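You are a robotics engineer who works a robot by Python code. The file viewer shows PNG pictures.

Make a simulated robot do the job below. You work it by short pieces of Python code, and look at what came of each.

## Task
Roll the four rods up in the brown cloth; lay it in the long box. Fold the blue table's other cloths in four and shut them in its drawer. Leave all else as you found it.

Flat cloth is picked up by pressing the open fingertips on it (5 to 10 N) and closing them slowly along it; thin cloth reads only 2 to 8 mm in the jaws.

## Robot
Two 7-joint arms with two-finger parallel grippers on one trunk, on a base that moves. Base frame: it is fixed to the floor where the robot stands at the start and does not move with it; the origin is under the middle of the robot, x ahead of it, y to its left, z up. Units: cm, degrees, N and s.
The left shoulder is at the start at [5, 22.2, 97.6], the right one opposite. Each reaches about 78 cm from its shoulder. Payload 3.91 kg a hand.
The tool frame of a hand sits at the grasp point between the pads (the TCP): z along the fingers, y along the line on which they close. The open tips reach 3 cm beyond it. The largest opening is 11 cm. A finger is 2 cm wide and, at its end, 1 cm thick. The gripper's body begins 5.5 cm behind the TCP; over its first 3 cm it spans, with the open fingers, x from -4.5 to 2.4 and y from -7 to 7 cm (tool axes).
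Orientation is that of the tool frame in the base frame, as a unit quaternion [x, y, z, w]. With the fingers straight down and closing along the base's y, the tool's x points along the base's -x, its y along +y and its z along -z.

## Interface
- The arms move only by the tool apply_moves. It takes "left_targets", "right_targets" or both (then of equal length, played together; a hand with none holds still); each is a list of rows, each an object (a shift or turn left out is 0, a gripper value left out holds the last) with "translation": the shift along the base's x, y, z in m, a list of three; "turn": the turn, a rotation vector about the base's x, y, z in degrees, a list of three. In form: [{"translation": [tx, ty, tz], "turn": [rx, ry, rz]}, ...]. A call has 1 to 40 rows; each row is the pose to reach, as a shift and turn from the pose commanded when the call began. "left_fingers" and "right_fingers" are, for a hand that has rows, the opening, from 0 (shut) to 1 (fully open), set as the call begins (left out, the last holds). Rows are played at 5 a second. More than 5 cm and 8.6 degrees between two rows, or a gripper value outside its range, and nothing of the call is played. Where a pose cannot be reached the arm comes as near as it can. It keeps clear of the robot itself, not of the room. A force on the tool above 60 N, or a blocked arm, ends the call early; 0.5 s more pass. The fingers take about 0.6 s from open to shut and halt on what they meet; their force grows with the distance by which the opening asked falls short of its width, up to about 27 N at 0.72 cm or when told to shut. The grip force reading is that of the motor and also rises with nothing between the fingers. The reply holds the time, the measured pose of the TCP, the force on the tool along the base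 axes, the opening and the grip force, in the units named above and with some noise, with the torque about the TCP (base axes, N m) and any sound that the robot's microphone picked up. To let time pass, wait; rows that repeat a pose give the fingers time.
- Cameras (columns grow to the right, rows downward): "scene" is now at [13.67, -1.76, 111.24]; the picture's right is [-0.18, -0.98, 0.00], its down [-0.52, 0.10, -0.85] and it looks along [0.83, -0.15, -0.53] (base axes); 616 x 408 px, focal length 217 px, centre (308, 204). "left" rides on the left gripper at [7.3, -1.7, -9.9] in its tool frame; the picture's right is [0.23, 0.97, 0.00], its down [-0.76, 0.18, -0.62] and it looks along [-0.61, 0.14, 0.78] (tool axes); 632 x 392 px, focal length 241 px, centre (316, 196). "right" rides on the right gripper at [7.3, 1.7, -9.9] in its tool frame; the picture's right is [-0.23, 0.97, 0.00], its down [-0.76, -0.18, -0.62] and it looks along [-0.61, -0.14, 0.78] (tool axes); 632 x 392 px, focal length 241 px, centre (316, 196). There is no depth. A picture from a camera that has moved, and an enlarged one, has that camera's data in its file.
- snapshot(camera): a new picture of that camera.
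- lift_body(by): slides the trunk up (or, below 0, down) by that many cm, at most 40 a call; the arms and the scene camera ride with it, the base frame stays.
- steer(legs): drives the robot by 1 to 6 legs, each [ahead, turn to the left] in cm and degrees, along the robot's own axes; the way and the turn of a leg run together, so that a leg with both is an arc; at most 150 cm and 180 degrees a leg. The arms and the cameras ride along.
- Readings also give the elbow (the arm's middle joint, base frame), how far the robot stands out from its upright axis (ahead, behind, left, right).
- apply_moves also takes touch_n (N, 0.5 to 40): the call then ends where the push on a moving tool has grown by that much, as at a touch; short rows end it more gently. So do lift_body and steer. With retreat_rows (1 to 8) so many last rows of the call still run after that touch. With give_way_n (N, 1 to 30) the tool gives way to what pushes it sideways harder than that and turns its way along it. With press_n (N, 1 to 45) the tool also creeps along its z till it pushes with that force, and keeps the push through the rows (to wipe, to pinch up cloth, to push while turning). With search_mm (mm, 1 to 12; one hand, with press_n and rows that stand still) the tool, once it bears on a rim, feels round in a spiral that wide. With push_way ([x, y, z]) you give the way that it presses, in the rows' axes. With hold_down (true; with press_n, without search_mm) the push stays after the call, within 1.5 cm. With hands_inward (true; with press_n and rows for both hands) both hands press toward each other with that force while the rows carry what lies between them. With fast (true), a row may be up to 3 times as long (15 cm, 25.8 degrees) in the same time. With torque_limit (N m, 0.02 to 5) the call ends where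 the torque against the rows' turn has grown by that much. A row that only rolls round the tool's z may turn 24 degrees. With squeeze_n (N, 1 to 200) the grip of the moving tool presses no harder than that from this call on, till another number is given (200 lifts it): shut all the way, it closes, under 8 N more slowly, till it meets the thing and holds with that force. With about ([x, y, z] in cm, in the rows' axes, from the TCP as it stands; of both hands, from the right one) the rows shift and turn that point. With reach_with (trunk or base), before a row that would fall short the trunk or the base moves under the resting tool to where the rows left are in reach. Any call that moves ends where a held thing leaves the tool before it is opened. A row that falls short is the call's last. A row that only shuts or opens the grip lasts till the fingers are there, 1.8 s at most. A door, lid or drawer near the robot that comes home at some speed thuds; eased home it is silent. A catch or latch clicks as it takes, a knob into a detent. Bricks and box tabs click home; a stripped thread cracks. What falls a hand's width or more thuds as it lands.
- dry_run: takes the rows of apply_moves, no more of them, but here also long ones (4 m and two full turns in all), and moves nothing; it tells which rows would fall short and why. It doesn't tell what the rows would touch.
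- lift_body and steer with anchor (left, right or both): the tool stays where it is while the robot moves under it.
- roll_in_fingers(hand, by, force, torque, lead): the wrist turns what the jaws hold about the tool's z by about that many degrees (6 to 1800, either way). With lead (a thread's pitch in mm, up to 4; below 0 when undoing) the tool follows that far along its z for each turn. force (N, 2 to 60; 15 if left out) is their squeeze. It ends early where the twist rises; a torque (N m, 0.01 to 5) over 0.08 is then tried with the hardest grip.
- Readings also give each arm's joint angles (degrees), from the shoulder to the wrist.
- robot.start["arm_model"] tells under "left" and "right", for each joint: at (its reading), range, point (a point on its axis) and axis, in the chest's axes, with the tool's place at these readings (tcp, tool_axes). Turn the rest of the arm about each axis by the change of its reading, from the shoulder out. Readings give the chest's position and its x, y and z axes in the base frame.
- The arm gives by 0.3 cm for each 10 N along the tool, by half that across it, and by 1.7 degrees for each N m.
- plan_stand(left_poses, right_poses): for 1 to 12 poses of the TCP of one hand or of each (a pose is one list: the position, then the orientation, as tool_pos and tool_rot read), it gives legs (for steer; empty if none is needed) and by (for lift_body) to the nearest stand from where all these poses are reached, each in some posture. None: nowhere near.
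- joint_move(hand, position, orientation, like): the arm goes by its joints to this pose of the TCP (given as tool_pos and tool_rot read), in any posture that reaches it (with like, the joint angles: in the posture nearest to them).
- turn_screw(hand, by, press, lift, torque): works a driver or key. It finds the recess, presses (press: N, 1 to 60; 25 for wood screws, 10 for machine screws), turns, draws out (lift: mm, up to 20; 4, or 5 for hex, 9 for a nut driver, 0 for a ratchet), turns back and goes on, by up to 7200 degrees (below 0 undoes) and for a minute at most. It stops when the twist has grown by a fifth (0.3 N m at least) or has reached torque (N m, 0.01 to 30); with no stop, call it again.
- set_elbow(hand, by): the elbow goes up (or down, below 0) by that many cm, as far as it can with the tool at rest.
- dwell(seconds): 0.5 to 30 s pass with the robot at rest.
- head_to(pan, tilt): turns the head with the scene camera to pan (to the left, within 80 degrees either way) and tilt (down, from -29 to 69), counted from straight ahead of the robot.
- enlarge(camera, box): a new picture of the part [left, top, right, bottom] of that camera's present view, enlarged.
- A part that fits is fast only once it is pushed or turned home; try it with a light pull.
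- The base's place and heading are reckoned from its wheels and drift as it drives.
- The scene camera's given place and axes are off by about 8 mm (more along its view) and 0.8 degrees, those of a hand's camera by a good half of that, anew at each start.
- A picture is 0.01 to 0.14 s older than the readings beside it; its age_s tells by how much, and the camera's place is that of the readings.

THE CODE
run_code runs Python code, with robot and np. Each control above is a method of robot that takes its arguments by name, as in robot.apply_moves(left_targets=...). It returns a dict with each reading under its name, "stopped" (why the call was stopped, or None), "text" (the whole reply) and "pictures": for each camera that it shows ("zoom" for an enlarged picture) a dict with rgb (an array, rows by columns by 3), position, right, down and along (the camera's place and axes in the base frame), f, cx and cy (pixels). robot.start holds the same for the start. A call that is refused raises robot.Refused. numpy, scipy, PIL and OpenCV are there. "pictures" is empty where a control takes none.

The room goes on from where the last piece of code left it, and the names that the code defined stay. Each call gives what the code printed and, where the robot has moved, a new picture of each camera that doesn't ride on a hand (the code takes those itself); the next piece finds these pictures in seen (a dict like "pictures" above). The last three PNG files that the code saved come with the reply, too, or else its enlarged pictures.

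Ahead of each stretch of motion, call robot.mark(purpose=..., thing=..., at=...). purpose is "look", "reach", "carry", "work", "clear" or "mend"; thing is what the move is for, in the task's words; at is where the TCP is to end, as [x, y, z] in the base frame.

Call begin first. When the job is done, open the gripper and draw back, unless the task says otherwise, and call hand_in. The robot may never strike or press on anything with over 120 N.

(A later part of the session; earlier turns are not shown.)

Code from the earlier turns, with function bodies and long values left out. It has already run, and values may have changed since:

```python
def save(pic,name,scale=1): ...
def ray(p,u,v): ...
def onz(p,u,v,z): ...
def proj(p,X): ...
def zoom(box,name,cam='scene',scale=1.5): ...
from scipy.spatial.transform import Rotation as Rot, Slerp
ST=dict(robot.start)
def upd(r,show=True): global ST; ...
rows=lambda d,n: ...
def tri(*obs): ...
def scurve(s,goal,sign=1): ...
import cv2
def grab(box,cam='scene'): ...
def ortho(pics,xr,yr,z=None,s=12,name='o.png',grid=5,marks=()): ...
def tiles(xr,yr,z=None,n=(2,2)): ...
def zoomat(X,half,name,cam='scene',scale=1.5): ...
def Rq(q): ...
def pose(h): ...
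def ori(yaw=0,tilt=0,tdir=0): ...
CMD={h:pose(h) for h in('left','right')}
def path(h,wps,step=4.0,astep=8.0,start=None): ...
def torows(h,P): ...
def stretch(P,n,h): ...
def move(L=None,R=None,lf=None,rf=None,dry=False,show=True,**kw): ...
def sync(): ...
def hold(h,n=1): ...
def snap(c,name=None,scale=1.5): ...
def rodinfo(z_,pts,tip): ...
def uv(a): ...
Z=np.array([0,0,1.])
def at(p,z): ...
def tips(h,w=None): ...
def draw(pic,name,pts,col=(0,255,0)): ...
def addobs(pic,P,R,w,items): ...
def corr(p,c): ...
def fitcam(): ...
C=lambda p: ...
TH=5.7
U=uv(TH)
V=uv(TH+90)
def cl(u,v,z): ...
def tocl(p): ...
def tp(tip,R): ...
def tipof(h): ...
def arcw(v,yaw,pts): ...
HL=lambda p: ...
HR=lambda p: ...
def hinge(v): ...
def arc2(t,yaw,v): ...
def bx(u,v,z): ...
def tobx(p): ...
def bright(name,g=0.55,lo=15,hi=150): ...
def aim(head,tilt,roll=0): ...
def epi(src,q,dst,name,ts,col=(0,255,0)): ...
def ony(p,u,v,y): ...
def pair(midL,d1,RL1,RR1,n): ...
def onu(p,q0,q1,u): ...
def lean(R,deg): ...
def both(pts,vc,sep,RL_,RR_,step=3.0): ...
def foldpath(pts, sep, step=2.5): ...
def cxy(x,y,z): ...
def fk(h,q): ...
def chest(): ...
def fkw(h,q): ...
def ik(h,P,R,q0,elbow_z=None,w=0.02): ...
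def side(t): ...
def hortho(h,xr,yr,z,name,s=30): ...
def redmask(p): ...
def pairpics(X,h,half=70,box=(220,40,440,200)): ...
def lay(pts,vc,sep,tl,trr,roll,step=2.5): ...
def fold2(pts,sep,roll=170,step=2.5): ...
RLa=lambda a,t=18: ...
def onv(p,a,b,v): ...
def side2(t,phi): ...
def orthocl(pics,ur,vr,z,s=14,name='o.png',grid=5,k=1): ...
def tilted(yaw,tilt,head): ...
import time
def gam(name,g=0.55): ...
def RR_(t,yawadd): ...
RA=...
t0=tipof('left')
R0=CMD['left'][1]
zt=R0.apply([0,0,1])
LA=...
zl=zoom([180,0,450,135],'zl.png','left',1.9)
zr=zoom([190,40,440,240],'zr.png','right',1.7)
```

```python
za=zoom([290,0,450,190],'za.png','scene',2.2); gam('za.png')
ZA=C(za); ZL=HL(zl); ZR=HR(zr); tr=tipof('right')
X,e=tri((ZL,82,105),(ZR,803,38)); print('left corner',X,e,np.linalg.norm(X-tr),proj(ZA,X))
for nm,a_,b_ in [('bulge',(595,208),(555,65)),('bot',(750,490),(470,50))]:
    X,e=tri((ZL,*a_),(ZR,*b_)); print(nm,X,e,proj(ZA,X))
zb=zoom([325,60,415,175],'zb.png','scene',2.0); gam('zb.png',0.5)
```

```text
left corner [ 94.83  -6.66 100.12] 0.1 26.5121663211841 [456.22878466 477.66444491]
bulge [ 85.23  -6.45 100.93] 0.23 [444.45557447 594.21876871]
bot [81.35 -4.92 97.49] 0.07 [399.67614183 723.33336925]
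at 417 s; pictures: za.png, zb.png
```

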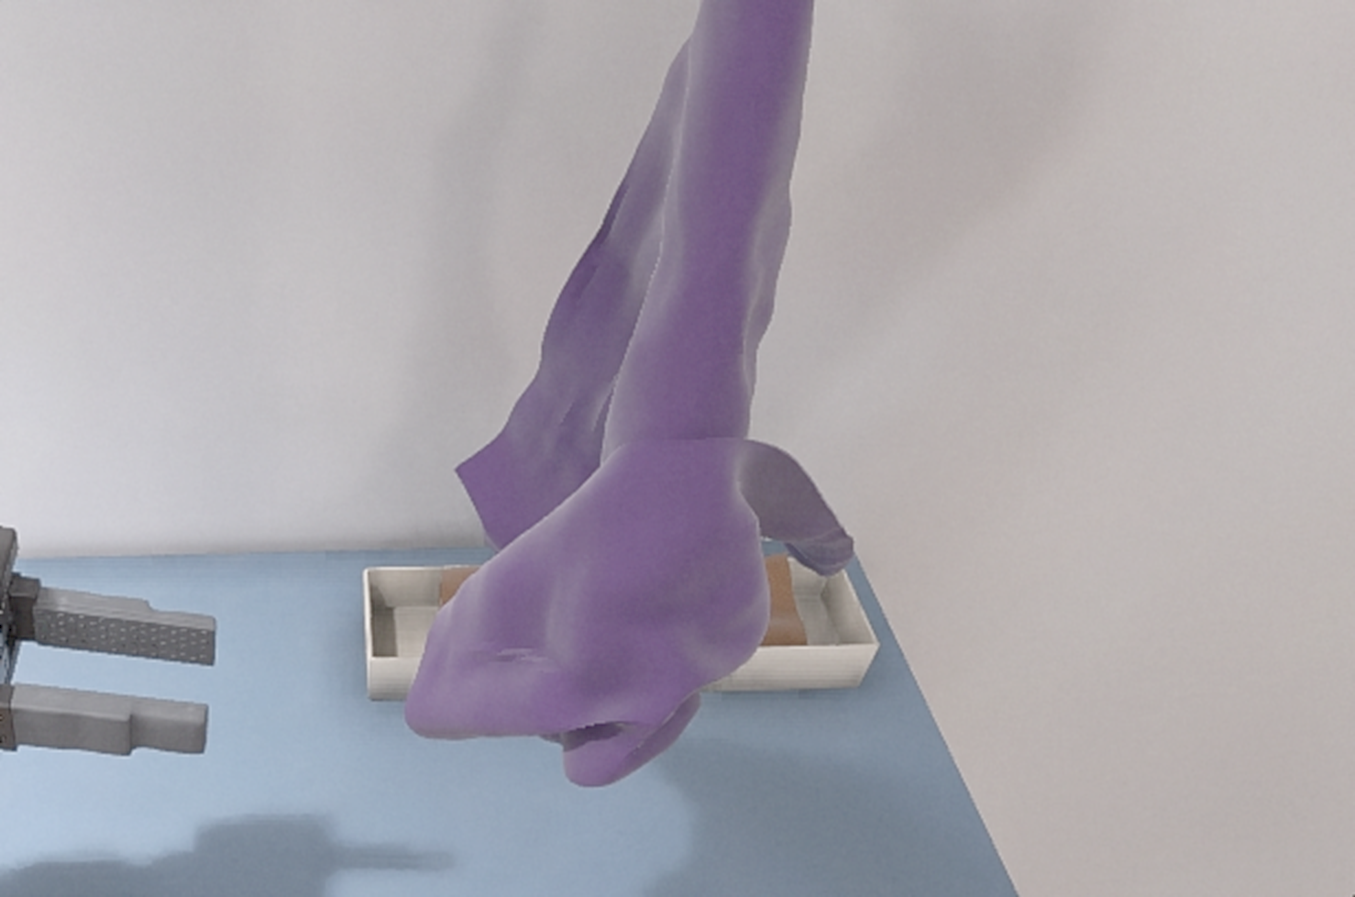

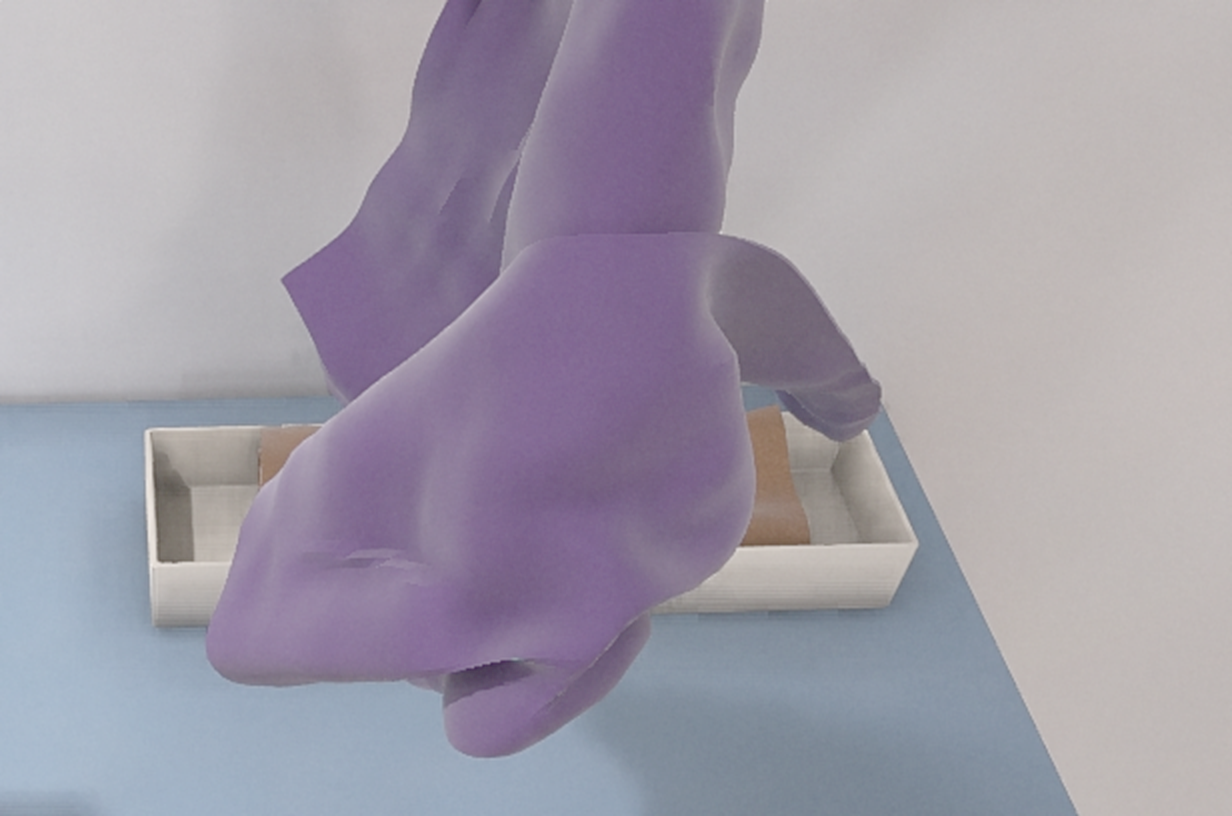

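```python
Cn,e=tri((ZL,82,105),(ZR,803,38),(ZA,456,468)); print(Cn,e)
def edgept(pa,qa,pb,poly):
    best=None
    for (x0,y0),(x1,y1) in zip(poly[:-1],poly[1:]):
        for f in np.linspace(0,1,21):
            X,e=tri((pa,*qa),(pb,x0+(x1-x0)*f,y0+(y1-y0)*f))
            if best is None or e<best[1]: best=(X,e)
    return best
top=[(456,468),(505,428),(540,372),(546,330),(572,280),(600,235),(630,175)]
low=[(456,468),(475,505),(495,547)]
for q in [(112,78),(118,30),(120,2)]:
    X,e=edgept(ZL,q,ZA,top); print('top',(X-Cn).round(1),e,proj(ZR,X).round())
for q in [(135,145),(180,195),(215,232)]:
    X,e=edgept(ZL,q,ZA,low); print('low',(X-Cn).round(1),e,proj(ZR,X).round())
for q in [(765,50),(740,85),(700,135),(660,190)]:
    X,e=edgept(ZR,q,ZL,[(82,105),(135,145),(180,195),(215,232),(330,305),(380,335),(480,415),(559,468)]); print('low2',(X-Cn).round(1),e)
```

```text
[ 94.85  -6.64 100.31] 0.24
top [-0.7  0.   0.5] 0.15 [788.  37.]
top [-0.8 -0.3  1. ] 0.01 [788.  44.]
top [-0.7 -0.6  1.3] 0.02 [791.  52.]
low [-0.6 -0.8 -0.9] 0.01 [781.  67.]
low [-1.2 -1.4 -1.8] 0.02 [764.  89.]
low [-1.6 -2.  -2.5] 0.01 [751. 107.]
low2 [-1.3 -0.1 -0.9] 0.0
low2 [-2.1 -1.1 -2.2] 0.01
low2 [-3.7 -2.8 -3.6] 0.01
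low2 [-5.4 -4.9 -5.4] 0.03
at 417 s; pictures: none, as the robot has not moved
```

```python
sync(); t0=tipof('right'); R0=CMD['right'][1]; n=8
RA=[]
for i in range(1,n+1):
    f=i/n; f=f*f*(3-2*f)
    RA.append(tp(t0+(np.array([79.5,-16.5,122.5])-t0)*f,Rot.from_rotvec(Z*np.radians(36*f))*R0))
if 'every row' in move(None,RA,dry=True):
    robot.mark(purpose='work',thing='purple cloth',at=[float(x) for x in RA[-1][0]])
    r=move(None,RA)
    print(ST['right_joint angles'])
```

```text
dry 8 rows: every row is in reach
t=419.2 stop=None
 L [82.3, 5.96, 98.49] q[0.568, -0.515, 0.475, 0.433] F[-0.2, 1.6, 1.6] w4.32 g0.1
 R [80.04, -17.21, 125.41] q[0.403, 0.902, 0.066, -0.139] F[1.0, 0.1, 0.8] w0.16 g27.0
  >> right joints allow a turn about the tool's z of: [270.0, -110.0] | stops so far: 1
[122.2, 33.4, -88.4, 80.6, -47.4, 106.9, -69.4]
at 419 s; pictures: scene
```

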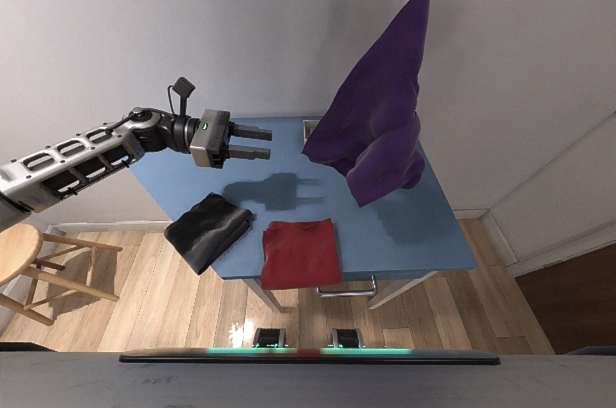

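```python
za=zoom([270,60,430,200],'za.png','scene',1.6); gam('za.png')
zl=zoom([200,0,440,190],'zl.png','left',1.5); gam('zl.png',0.6)
zr=zoom([220,20,440,220],'zr.png','right',1.5); gam('zr.png',0.6)
```

```text
at 421 s; pictures: za.png, zl.png, zr.png
```

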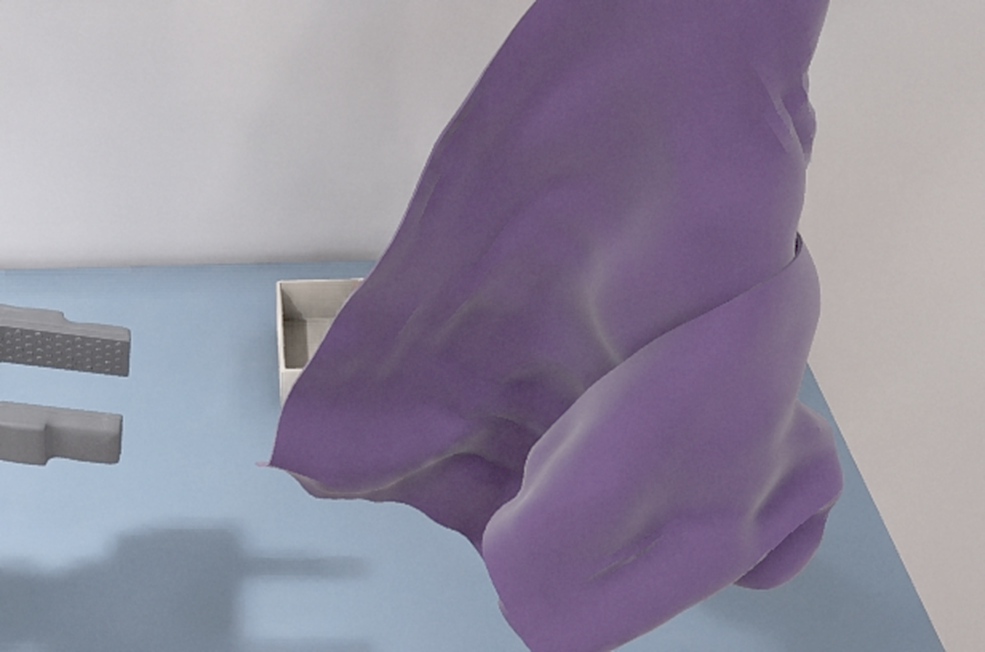

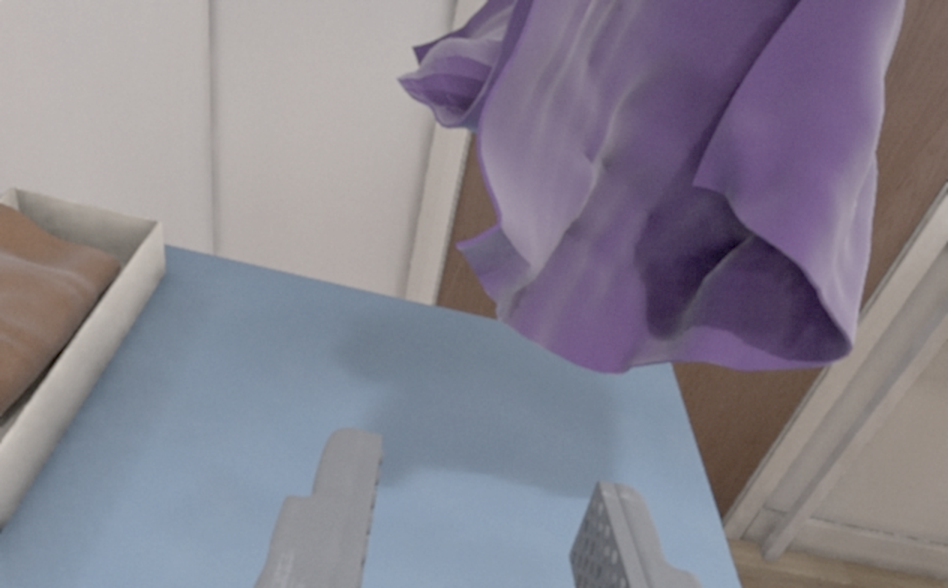

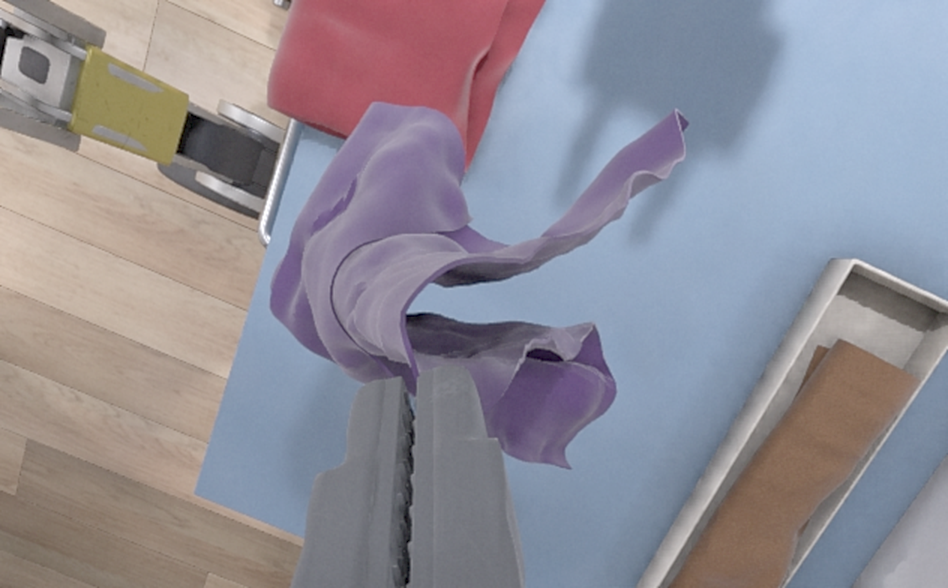

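```python
ZA=C(za); ZL=HL(zl); ZR=HR(zr)
print(tri((ZL,458,247),(ZR,688,122),(ZA,258,464)))
def leftmost(box=(270,120,350,190)):
    z_=robot.enlarge(camera='scene',box=list(box))['pictures']['zoom']; im=z_['rgb'].astype(int)
    m=(im[...,0]>im[...,1]+12)&(im[...,2]>im[...,1]+18); m=cv2.morphologyEx(m.astype(np.uint8),cv2.MORPH_OPEN,np.ones((3,3)))
    ys,xs=np.nonzero(m); i=xs.argmin(); o,d_=ray(C(z_),xs[i],ys[i]); return (o+d_*(99.8-o[2])/d_[2]).round(2)
for i in range(10): print(leftmost()); time.sleep(0.25)
za=zoom([270,100,370,180],'za.png','scene',1.4); gam('za.png')
zl=zoom([260,20,400,140],'zl.png','left',1.4); gam('zl.png',0.6)
zr=zoom([300,30,420,130],'zr.png','right',1.4); gam('zr.png',0.6)
```

```text
(array([83.68, -3.39, 97.55]), 3.16)
[84.06 -4.11 99.8 ]
[84.06 -4.11 99.8 ]
[84.06 -4.11 99.8 ]
[84.06 -4.11 99.8 ]
[84.06 -4.11 99.8 ]
[84.06 -4.11 99.8 ]
[84.06 -4.11 99.8 ]
[84.06 -4.11 99.8 ]
[84.06 -4.11 99.8 ]
[84.06 -4.11 99.8 ]
at 424 s; pictures: za.png, zl.png, zr.png
```

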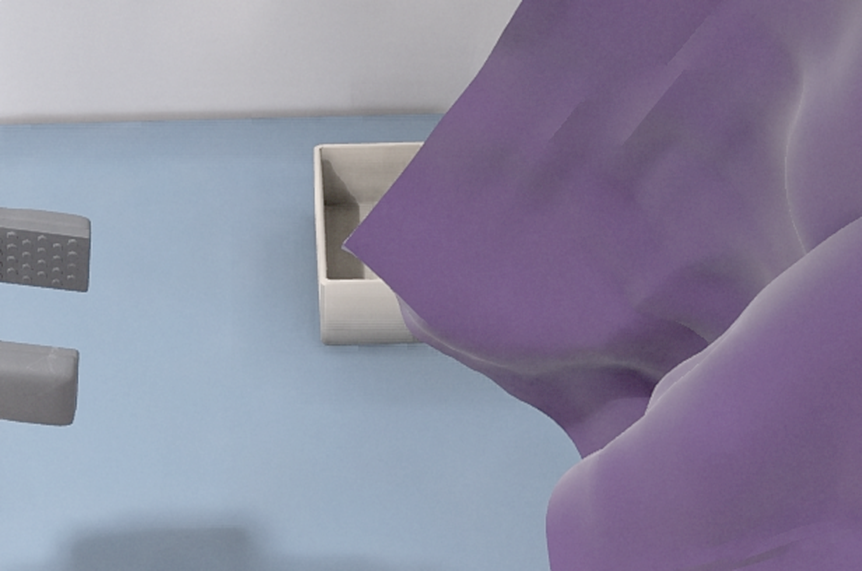

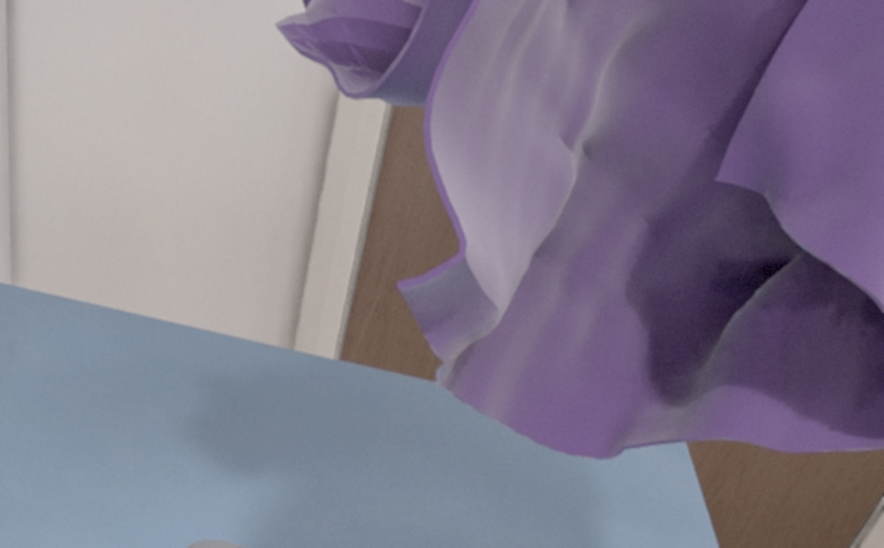

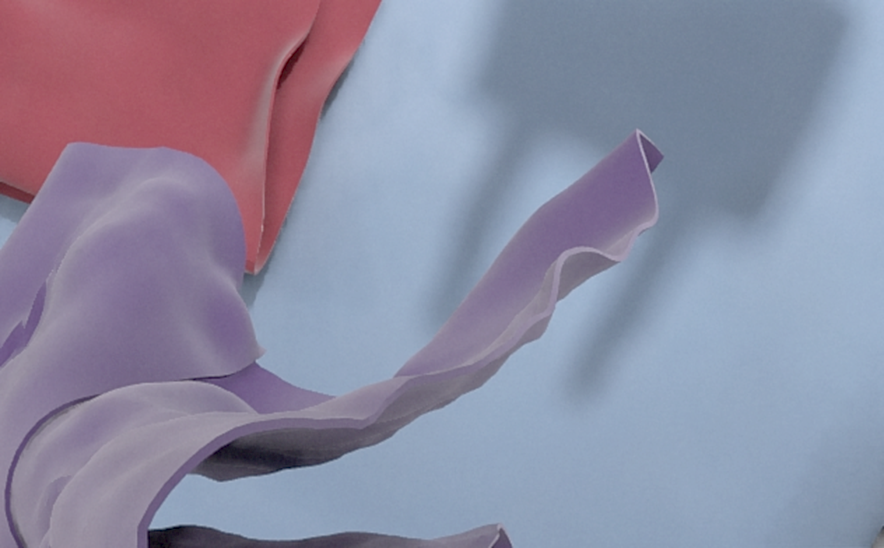

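```python
ZA=C(za); ZL=HL(zl); ZR=HR(zr)
print('tip',tri((ZL,400,285),(ZR,662,157)),tri((ZL,400,285),(ZA,343,245)))
Kb,e=tri((ZL,463,252),(ZR,639,131)); print('bend',Kb,e,proj(ZA,Kb))
for q in [(440,375),(500,420),(600,457)]:
    print('low',edgept(ZL,q,ZR,[(639,131),(540,208),(470,295),(395,378),(335,395)]))
for q in [(440,190),(428,120),(445,40)]:
    print('top',edgept(ZL,q,ZR,[(639,131),(657,210),(620,260),(570,250),(550,310),(470,360)]))
```

```text
tip (array([84.14, -3.78, 99.55]), 0.09) (array([84.26, -4.03, 99.49]), 0.04)
bend [ 83.25  -3.8  100.32] 0.11 [331.16144703 245.34815889]
low (array([83.21, -3.68, 98.33]), 0.0)
low (array([ 81.35, -11.  ,  94.01]), 0.0)
low (array([ 79.32, -12.04,  93.35]), 0.82)
top (array([ 83.96,  -4.66, 100.82]), 0.01)
top (array([ 84.37,  -5.23, 101.56]), 0.06)
top (array([ 84.3 ,  -5.45, 102.6 ]), 0.15)
at 424 s; pictures: none, as the robot has not moved
```

```python
sync()
RLg=aim(-92,84); dl=RLg.apply([0,0,1])
LA=path('left',[tp([83.7,-1.0,100.5],RLg)+(1.8,)])
robot.mark(purpose='reach',thing='purple cloth',at=[float(x) for x in LA[-1][0]])
r=move(LA,lf=0.45)
za=zoom([270,100,370,180],'za.png','scene',1.3); gam('za.png')
zl=zoom([240,60,400,220],'zl.png','left',1.4); gam('zl.png',0.6)
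zr=zoom([300,10,440,130],'zr.png','right',1.3); gam('zr.png',0.6)
```

```text
t=425.0 stop=None
 L [83.75, 1.94, 100.8] q[-0.516, 0.534, -0.465, -0.481] F[-0.9, 2.0, 0.2] w4.92 g0.1
 R [80.11, -17.22, 125.37] q[0.403, 0.902, 0.066, -0.139] F[0.6, -0.2, 1.1] w0.16 g26.7
  >> left joints allow a turn about the tool's z of: [100.0, -310.0] | stops so far: 1
at 426 s; pictures: scene, za.png, zl.png, zr.png
```

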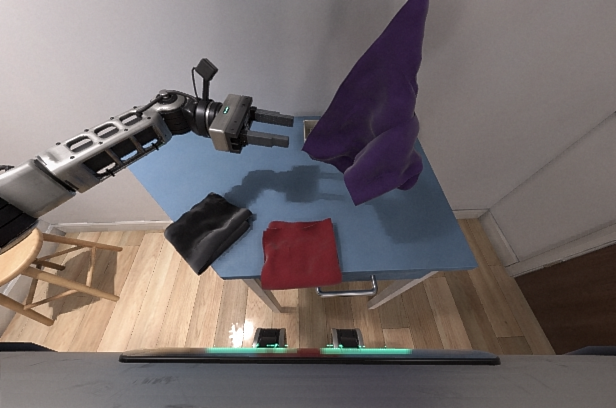

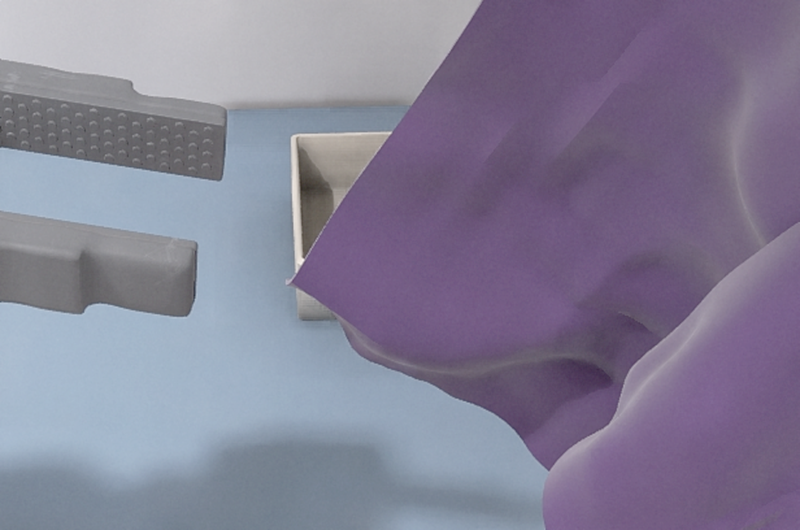

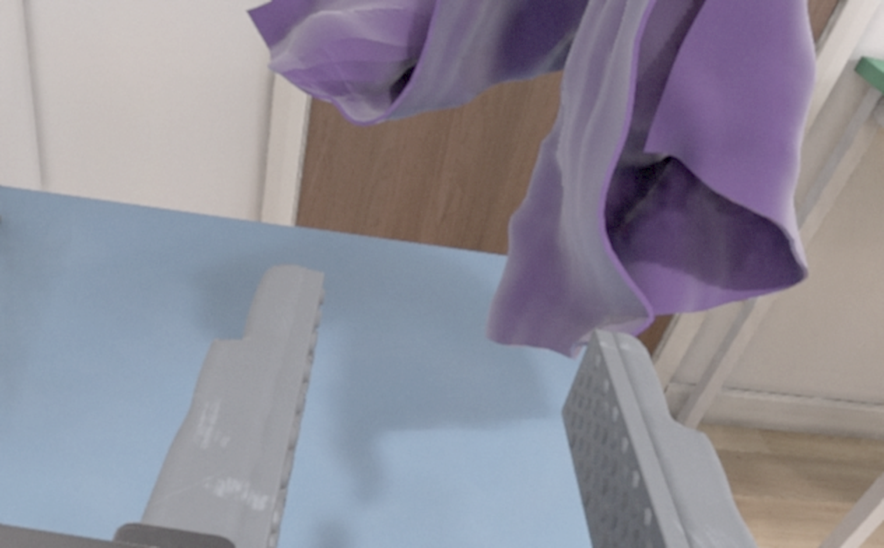

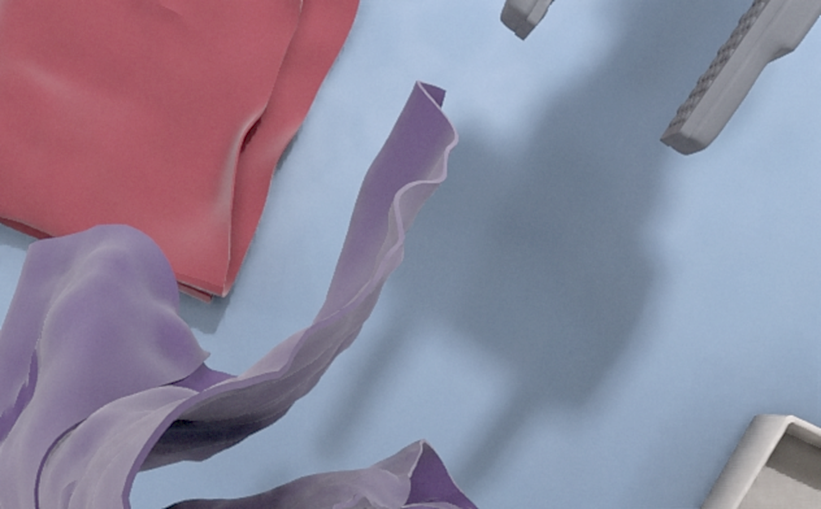

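```python
def corner_now():
    z_=robot.enlarge(camera='scene',box=[285,120,345,180])['pictures']['zoom']; im=z_['rgb'].astype(int)
    m=(im[...,0]>im[...,1]+8)&(im[...,2]>im[...,1]+18); m=cv2.morphologyEx(m.astype(np.uint8),cv2.MORPH_OPEN,np.ones((3,3)))
    ys,xs=np.nonzero(m); i=xs.argmin(); o,d_=ray(C(z_),xs[i],ys[i]); return (o+d_*(100-o[2])/d_[2]).round(1)
r=robot.dwell(seconds=3)
for i in range(12): print(corner_now(),end=' '); time.sleep(0.05)
```

```text
[ 82.5  -3.7 100. ] [ 82.3  -3.6 100. ] [ 82.2  -3.6 100. ] [ 82.   -3.6 100. ] [ 81.9  -3.5 100. ] [ 81.7  -3.5 100. ] [ 81.5  -3.5 100. ] [ 81.3  -3.4 100. ] [ 81.1  -3.4 100. ] [ 81.   -3.3 100. ] [ 80.8  -3.2 100. ] [ 80.6  -3.2 100. ]
at 430 s; pictures: scene, 865_zoom.png, 866_zoom.png, 867_zoom.png
```

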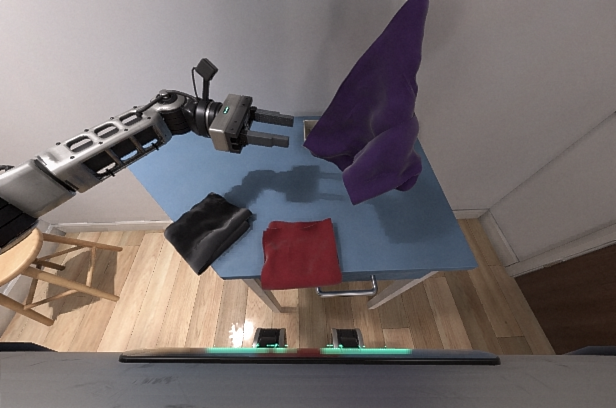

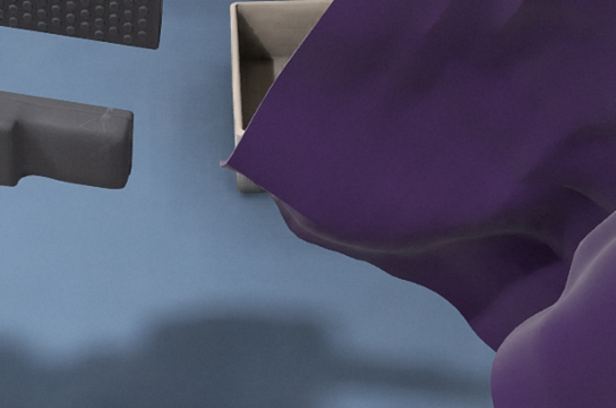

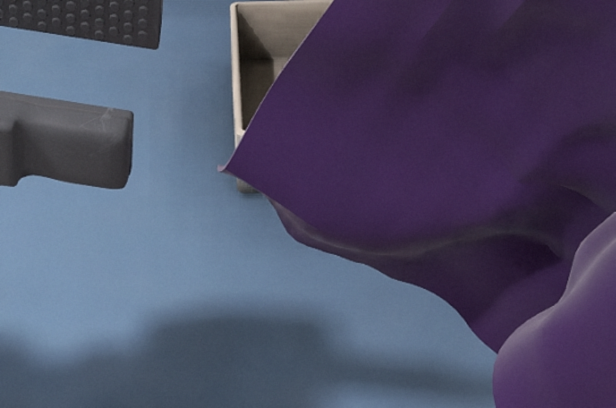

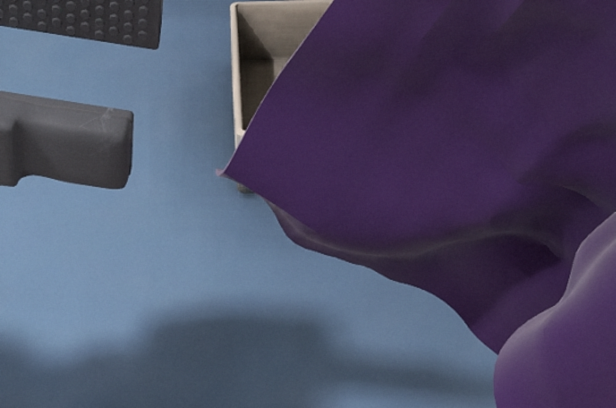

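```python
sync()
RLg=aim(-95,84)
LA=path('left',[tp([82.1,-2.2,100.3],RLg)+(1.2,),tp([81.9,-5.7,100.0],RLg)+(1.3,)])
robot.mark(purpose='reach',thing='purple cloth',at=[float(x) for x in LA[-1][0]])
r=move(LA,lf=0.75,show=False)
zr0=zoom([300,10,440,130],'zr0.png','right',1.2); gam('zr0.png',0.6)
r=move(hold('left',1),lf=0.0)
za=zoom([270,100,370,180],'za.png','scene',1.3); gam('za.png')
zl=zoom([240,60,400,220],'zl.png','left',1.4); gam('zl.png',0.6)
```

```text
t=432.1 stop=None
 L [82.11, -2.71, 100.31] q[-0.502, 0.547, -0.453, -0.493] F[-1.7, 1.2, 0.6] w0.2 g26.7
 R [80.09, -17.2, 125.39] q[0.403, 0.902, 0.066, -0.139] F[1.2, -0.2, 1.7] w0.16 g26.8
  >> left joints allow a turn about the tool's z of: [100.0, -310.0] | stops so far: 1
at 433 s; pictures: scene, zr0.png, za.png, zl.png
```

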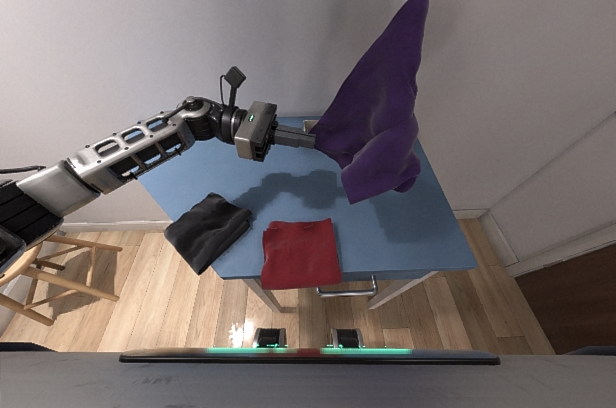

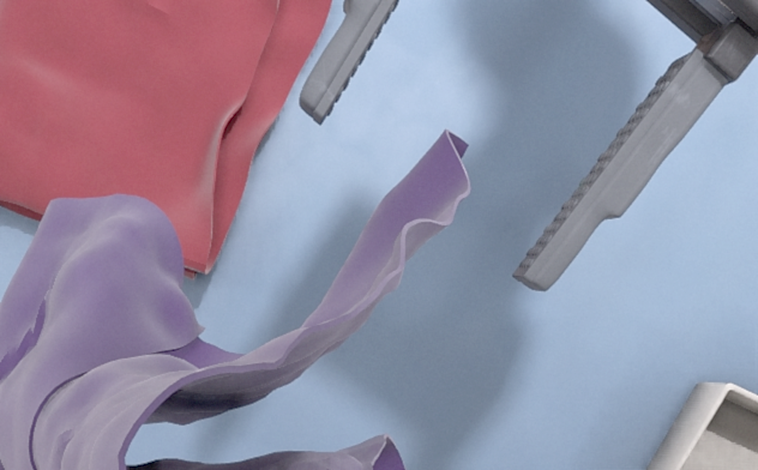

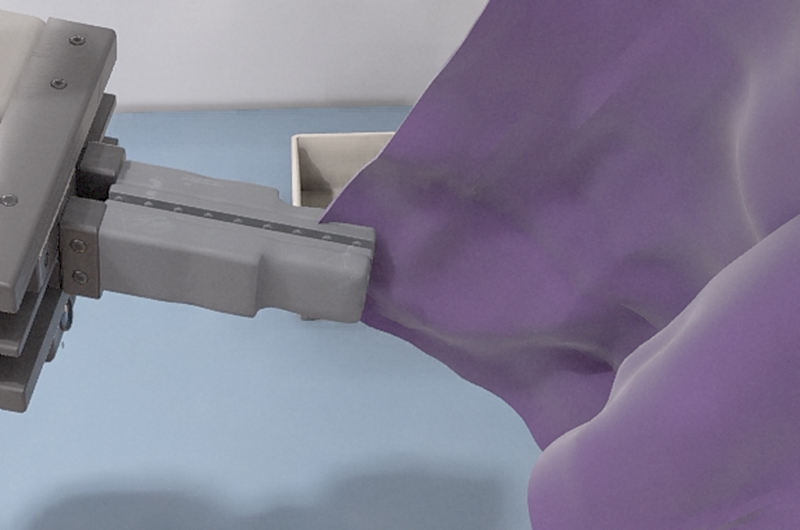

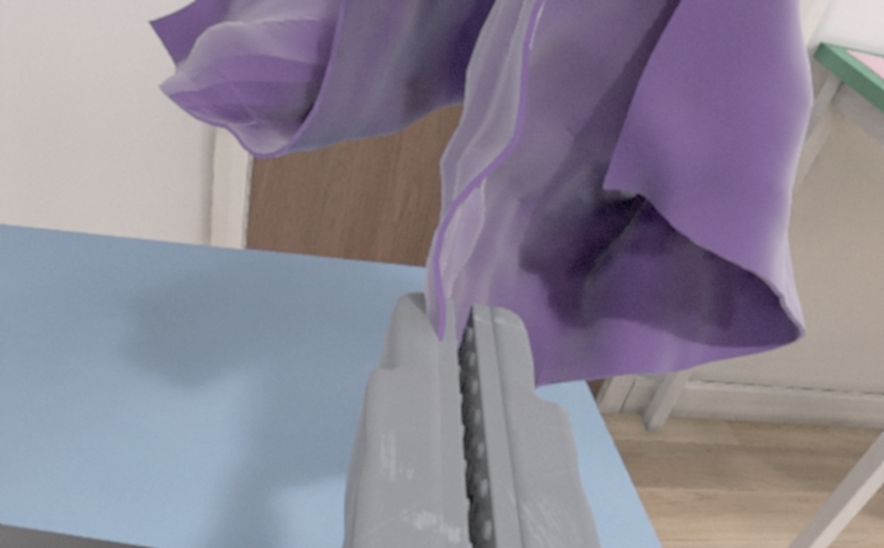

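```python
sync(); print(np.linalg.norm(tipof('left')-tipof('right')))
RLs=aim(TH-90,28); RRs=aim(TH+90,30)
Lp,Rp=pair(cl(12,-25,116),V*25.3,RLs,RRs,14)
if 'every row' in move(Lp,Rp,dry=True):
    robot.mark(purpose='work',thing='purple cloth',at=[float(x) for x in Lp[-1][0]])
    r=move(Lp,Rp)
    print(ST['right_joint angles'],ST['left_joint angles'])
    za=zoom([316,0,616,240],'za.png','scene',2.0); gam('za.png',0.65)
    pl=snap('left','l.png',1.3); gam('l.png',0.7)
```

```text
25.106979842339193
dry 14 rows: every row is in reach
t=436.2 stop=None
 L [79.21, -12.75, 118.65] q[0.719, -0.651, 0.178, 0.164] F[-1.0, 1.8, -0.7] w0.2 g27.0
 R [81.97, -40.9, 118.53] q[0.648, 0.716, 0.175, -0.191] F[0.5, 1.6, 1.7] w0.16 g26.6
  >> left joints allow a turn about the tool's z of: [160.0, -230.0] | right joints allow a turn about the tool's z of: [250.0, -100.0] | stops so far: 1
[117.5, 70.8, -93.1, 82.3, -53.2, 105.2, -68.8] [113.6, 14.8, -86.1, 88.7, -61.4, 72.6, -11.8]
at 437 s; pictures: scene, za.png, l.png
```

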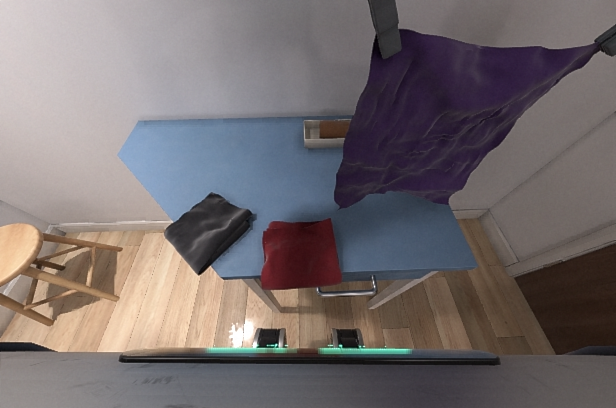

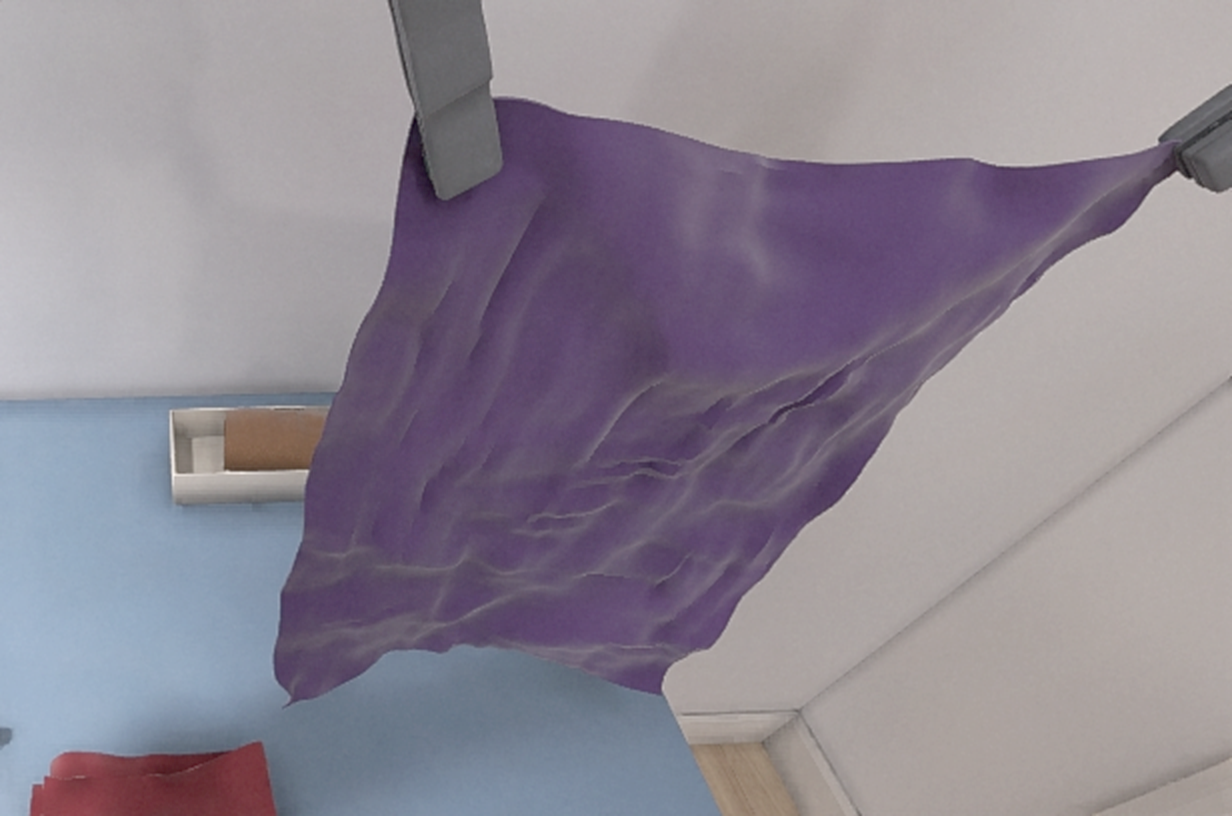

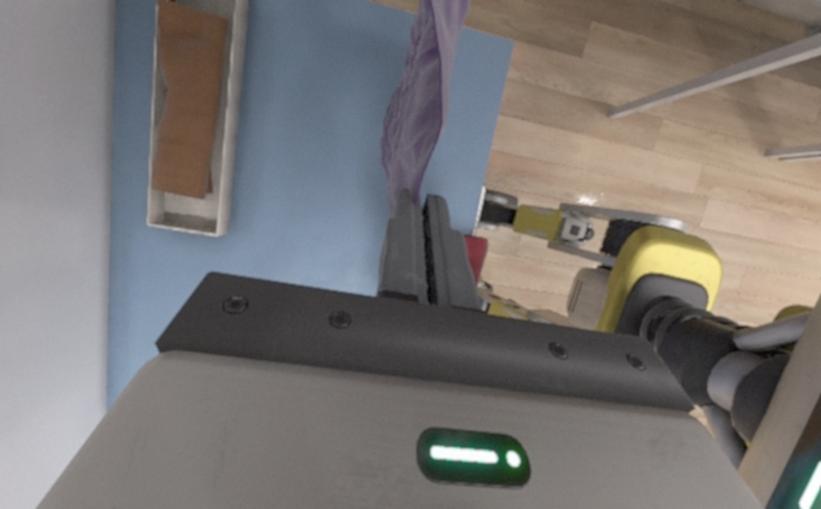

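```python
za=zoom([316,0,616,240],'za.png','scene',2.0); gam('za.png',0.65); ZA=C(za)
zr=zoom([180,0,440,220],'zr.png','right',1.5); gam('zr.png',0.65)
zl=zoom([240,0,420,200],'zl.png','left',1.5); gam('zl.png',0.65)
for q in [(288,705),(662,693),(450,648),(412,120),(500,98),(850,163),(1165,142),(305,500),(900,410)]:
    print(q,[tocl(onu(ZA,*q,u_)) for u_ in (10.5,12,13.5)])
```

```text
(288, 705) [array([10.5 , -9.68, 84.53]), array([ 12.  , -10.11,  82.16]), array([ 13.5 , -10.55,  79.8 ])]
(662, 693) [array([ 10.5 , -35.45,  84.9 ]), array([ 12.  , -37.31,  82.56]), array([ 13.5 , -39.17,  80.21])]
(450, 648) [array([ 10.5 , -19.03,  90.67]), array([ 12.  , -19.98,  88.64]), array([ 13.5 , -20.94,  86.62])]
(412, 120) [array([ 10.5 ,  -9.61, 118.06]), array([ 12.  , -10.04, 117.55]), array([ 13.5 , -10.47, 117.04])]
(500, 98) [array([ 10.5 , -12.15, 118.59]), array([ 12.  , -12.73, 118.11]), array([ 13.5 , -13.3 , 117.63])]
(850, 163) [array([ 10.5 , -24.32, 116.74]), array([ 12.  , -25.57, 116.16]), array([ 13.5 , -26.81, 115.57])]
(1165, 142) [array([ 10.5 , -34.29, 117.22]), array([ 12.  , -36.08, 116.66]), array([ 13.5 , -37.88, 116.1 ])]
(305, 500) [array([ 10.5 ,  -8.36, 102.87]), array([ 12.  ,  -8.72, 101.51]), array([ 13.5 ,  -9.09, 100.16])]
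(900, 410) [array([ 10.5 , -33.73, 107.29]), array([ 12.  , -35.49, 106.19]), array([ 13.5 , -37.26, 105.08])]
at 438 s; pictures: za.png, zr.png, zl.png
```

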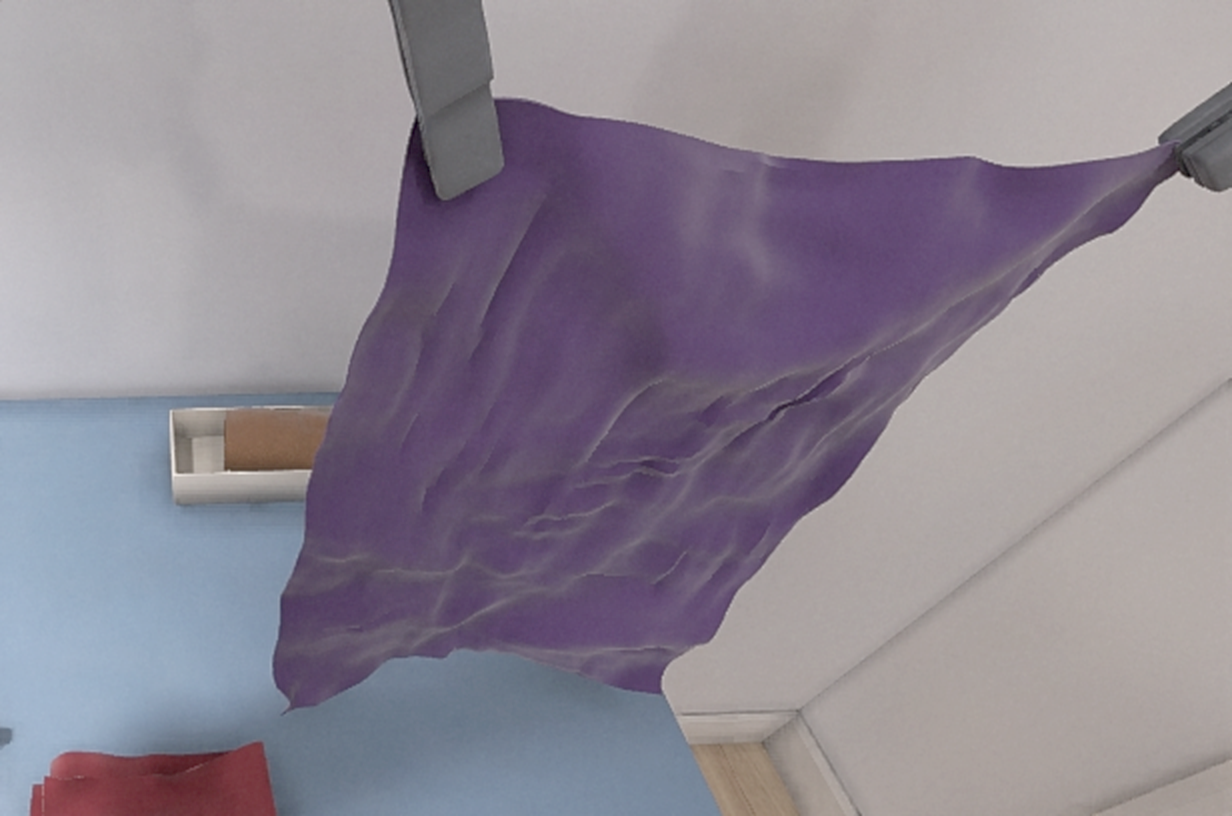

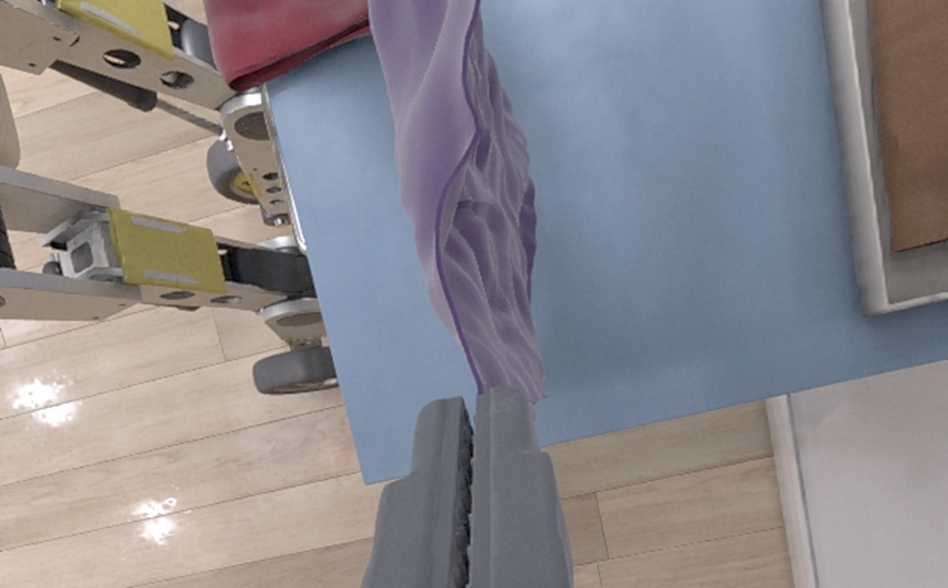

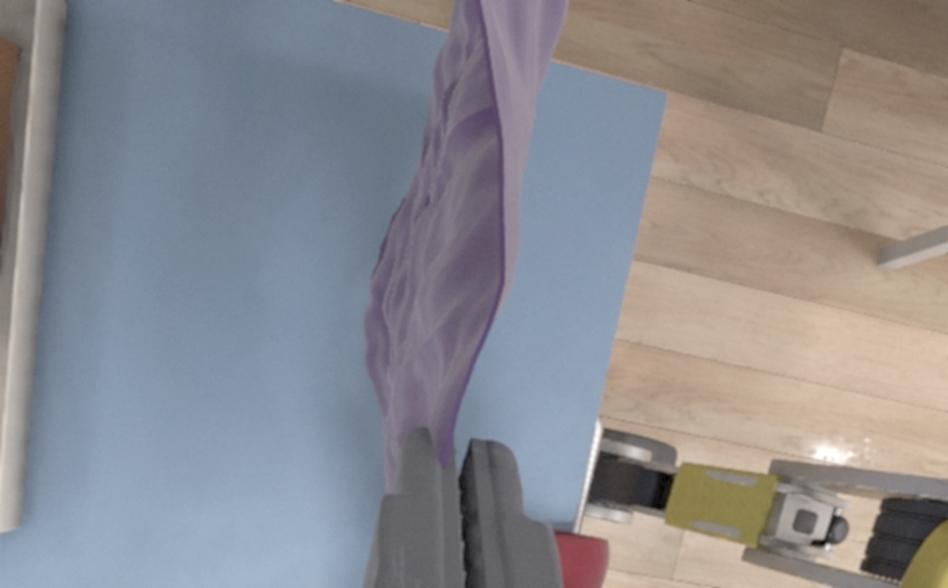

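```python
X,e=tri((ZA,662,693),(HR(zr),547,397)); print(tocl(X),e)
sync(); VC=-29.05; sep=25.9
def lay(pts,vc,sep,tl,trr,step=2.5):
    wl=[];wr=[]
    for (u,z,a,ar) in pts:
        wl.append(tp(cl(u,vc+sep/2,z),lean(aim(TH-90,tl),a))+(step,))
        wr.append(tp(cl(u,vc-sep/2,z),lean(aim(TH+90,trr),ar))+(step,))
    # same number of rows per leg for both hands
    L=[];R=[];sl=CMD['left'];sr=CMD['right']
    for a_,b_ in zip(wl,wr):
        pl_=path('left',[a_],start=sl); pr_=path('right',[b_],start=sr); n=max(len(pl_),len(pr_))
        f=lambda s,w:[(s[0]+(w[0]-s[0])*i/n,Rot.from_rotvec((w[1]*s[1].inv()).as_rotvec()*i/n)*s[1]) for i in range(1,n+1)]
        L+=f(sl,a_); R+=f(sr,b_); sl=L[-1]; sr=R[-1]
    return L,R
pts=[(3,115,-10,-5),(-6.5,112,-22,-10),(-7,105.5,-25,-10),(-1,103.3,-22,-10),(8,97.8,-15,-6),(17,91,-6,0),(24,86.3,4,8),(29.7,84.6,11,15)]
Lp,Rp=lay(pts,VC,sep,28,30)
t=move(Lp,Rp,dry=True)
```

```text
[ 12.53 -36.51  82.87] 0.91
dry 31 rows: right hand would fall short: row 5, 6, 7, 8, 9, 10, 11, 12 (row 5: joint 6 at its end (1 is at the shoulder); short by 0.6 cm and 0.0 degrees; another posture of the arm reaches the last pose; with reach_with the robot looks for a place from which the rows are in reach)
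at 438 s; pictures: scene
```

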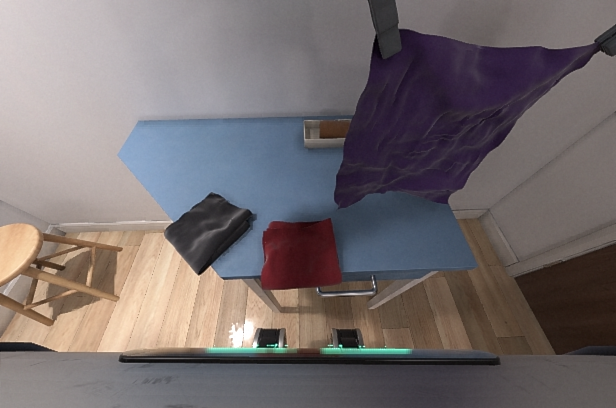

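```python
for ar in (0,8):
    pts=[(9,117,-4,ar/3),(2,117,-12,ar*.7),(-6,114,-22,ar),(-6.5,106.5,-25,ar),(-1,104.3,-22,ar),(8,98.6,-15,ar/2),(17,91.5,-6,3),(24.5,86.5,4,9),(30.5,84.8,12,16)]
    Lp,Rp=lay(pts,VC,sep,28,30)
    print(ar); t=move(Lp,Rp,dry=True)
    if 'every row' in t: break
```

```text
0
dry 34 rows: right hand would fall short: row 7, 8, 9, 10, 11, 12, 13, 14, 34 (row 7: joint 1, 6 at its end (1 is at the shoulder); short by 1.2 cm and 0.0 degrees; the last pose is in reach with the trunk moved by -5.0 cm; with reach_with the robot looks for a place from which the rows are in reach)
8
dry 34 rows: right hand would fall short: row 34 (row 34: the arm is stretched; short by 0.3 cm and 0.0 degrees; the last pose is in reach with the trunk moved by -5.0 cm; with reach_with the robot looks for a place from which the rows are in reach)
at 438 s; pictures: scene
```

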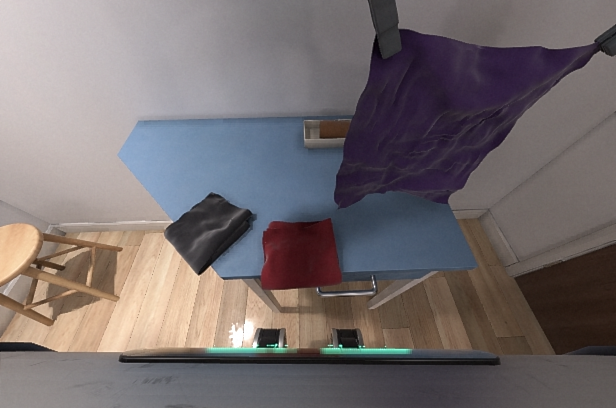

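```python
ar=8
pts=[(9,117,-4,ar/3),(2,117,-12,ar*.7),(-6,114,-22,ar),(-6.5,106.5,-25,ar),(-1,104.3,-22,ar),(8,98.6,-15,ar),(17,91.5,-6,8),(24.5,86.5,4,13),(30.5,84.8,12,21)]
Lp,Rp=lay(pts,VC,sep,28,30)
if 'every row' in move(Lp,Rp,dry=True):
    robot.mark(purpose='work',thing='purple cloth',at=[float(x) for x in Rp[-1][0]])
    r=move(Lp,Rp)
    print(ST['right_joint angles'],ST['left_joint angles'])
    T=tiles((55,108),(-52,0)); orthocl([C(t) for t in T],(-10,40),(-48,-2),80.3,18)
```

```text
dry 34 rows: every row is in reach
t=445.8 stop=None
 L [97.45, -14.72, 87.4] q[0.699, -0.666, 0.248, 0.086] F[-1.4, 1.3, -0.6] w0.2 g26.9
 R [99.86, -43.42, 87.26] q[0.602, 0.736, 0.3, -0.073] F[0.4, 1.8, 0.5] w0.16 g26.6
  >> left joints allow a turn about the tool's z of: [120.0, -230.0] | right joints allow a turn about the tool's z of: [310.0, -40.0] | stops so far: 1
[73.7, 42.2, -94.1, 28.0, -44.1, 67.4, -126.3] [77.5, -8.9, -100.5, 34.5, -75.3, 47.5, -53.9]
at 446 s; pictures: scene, o.png
```

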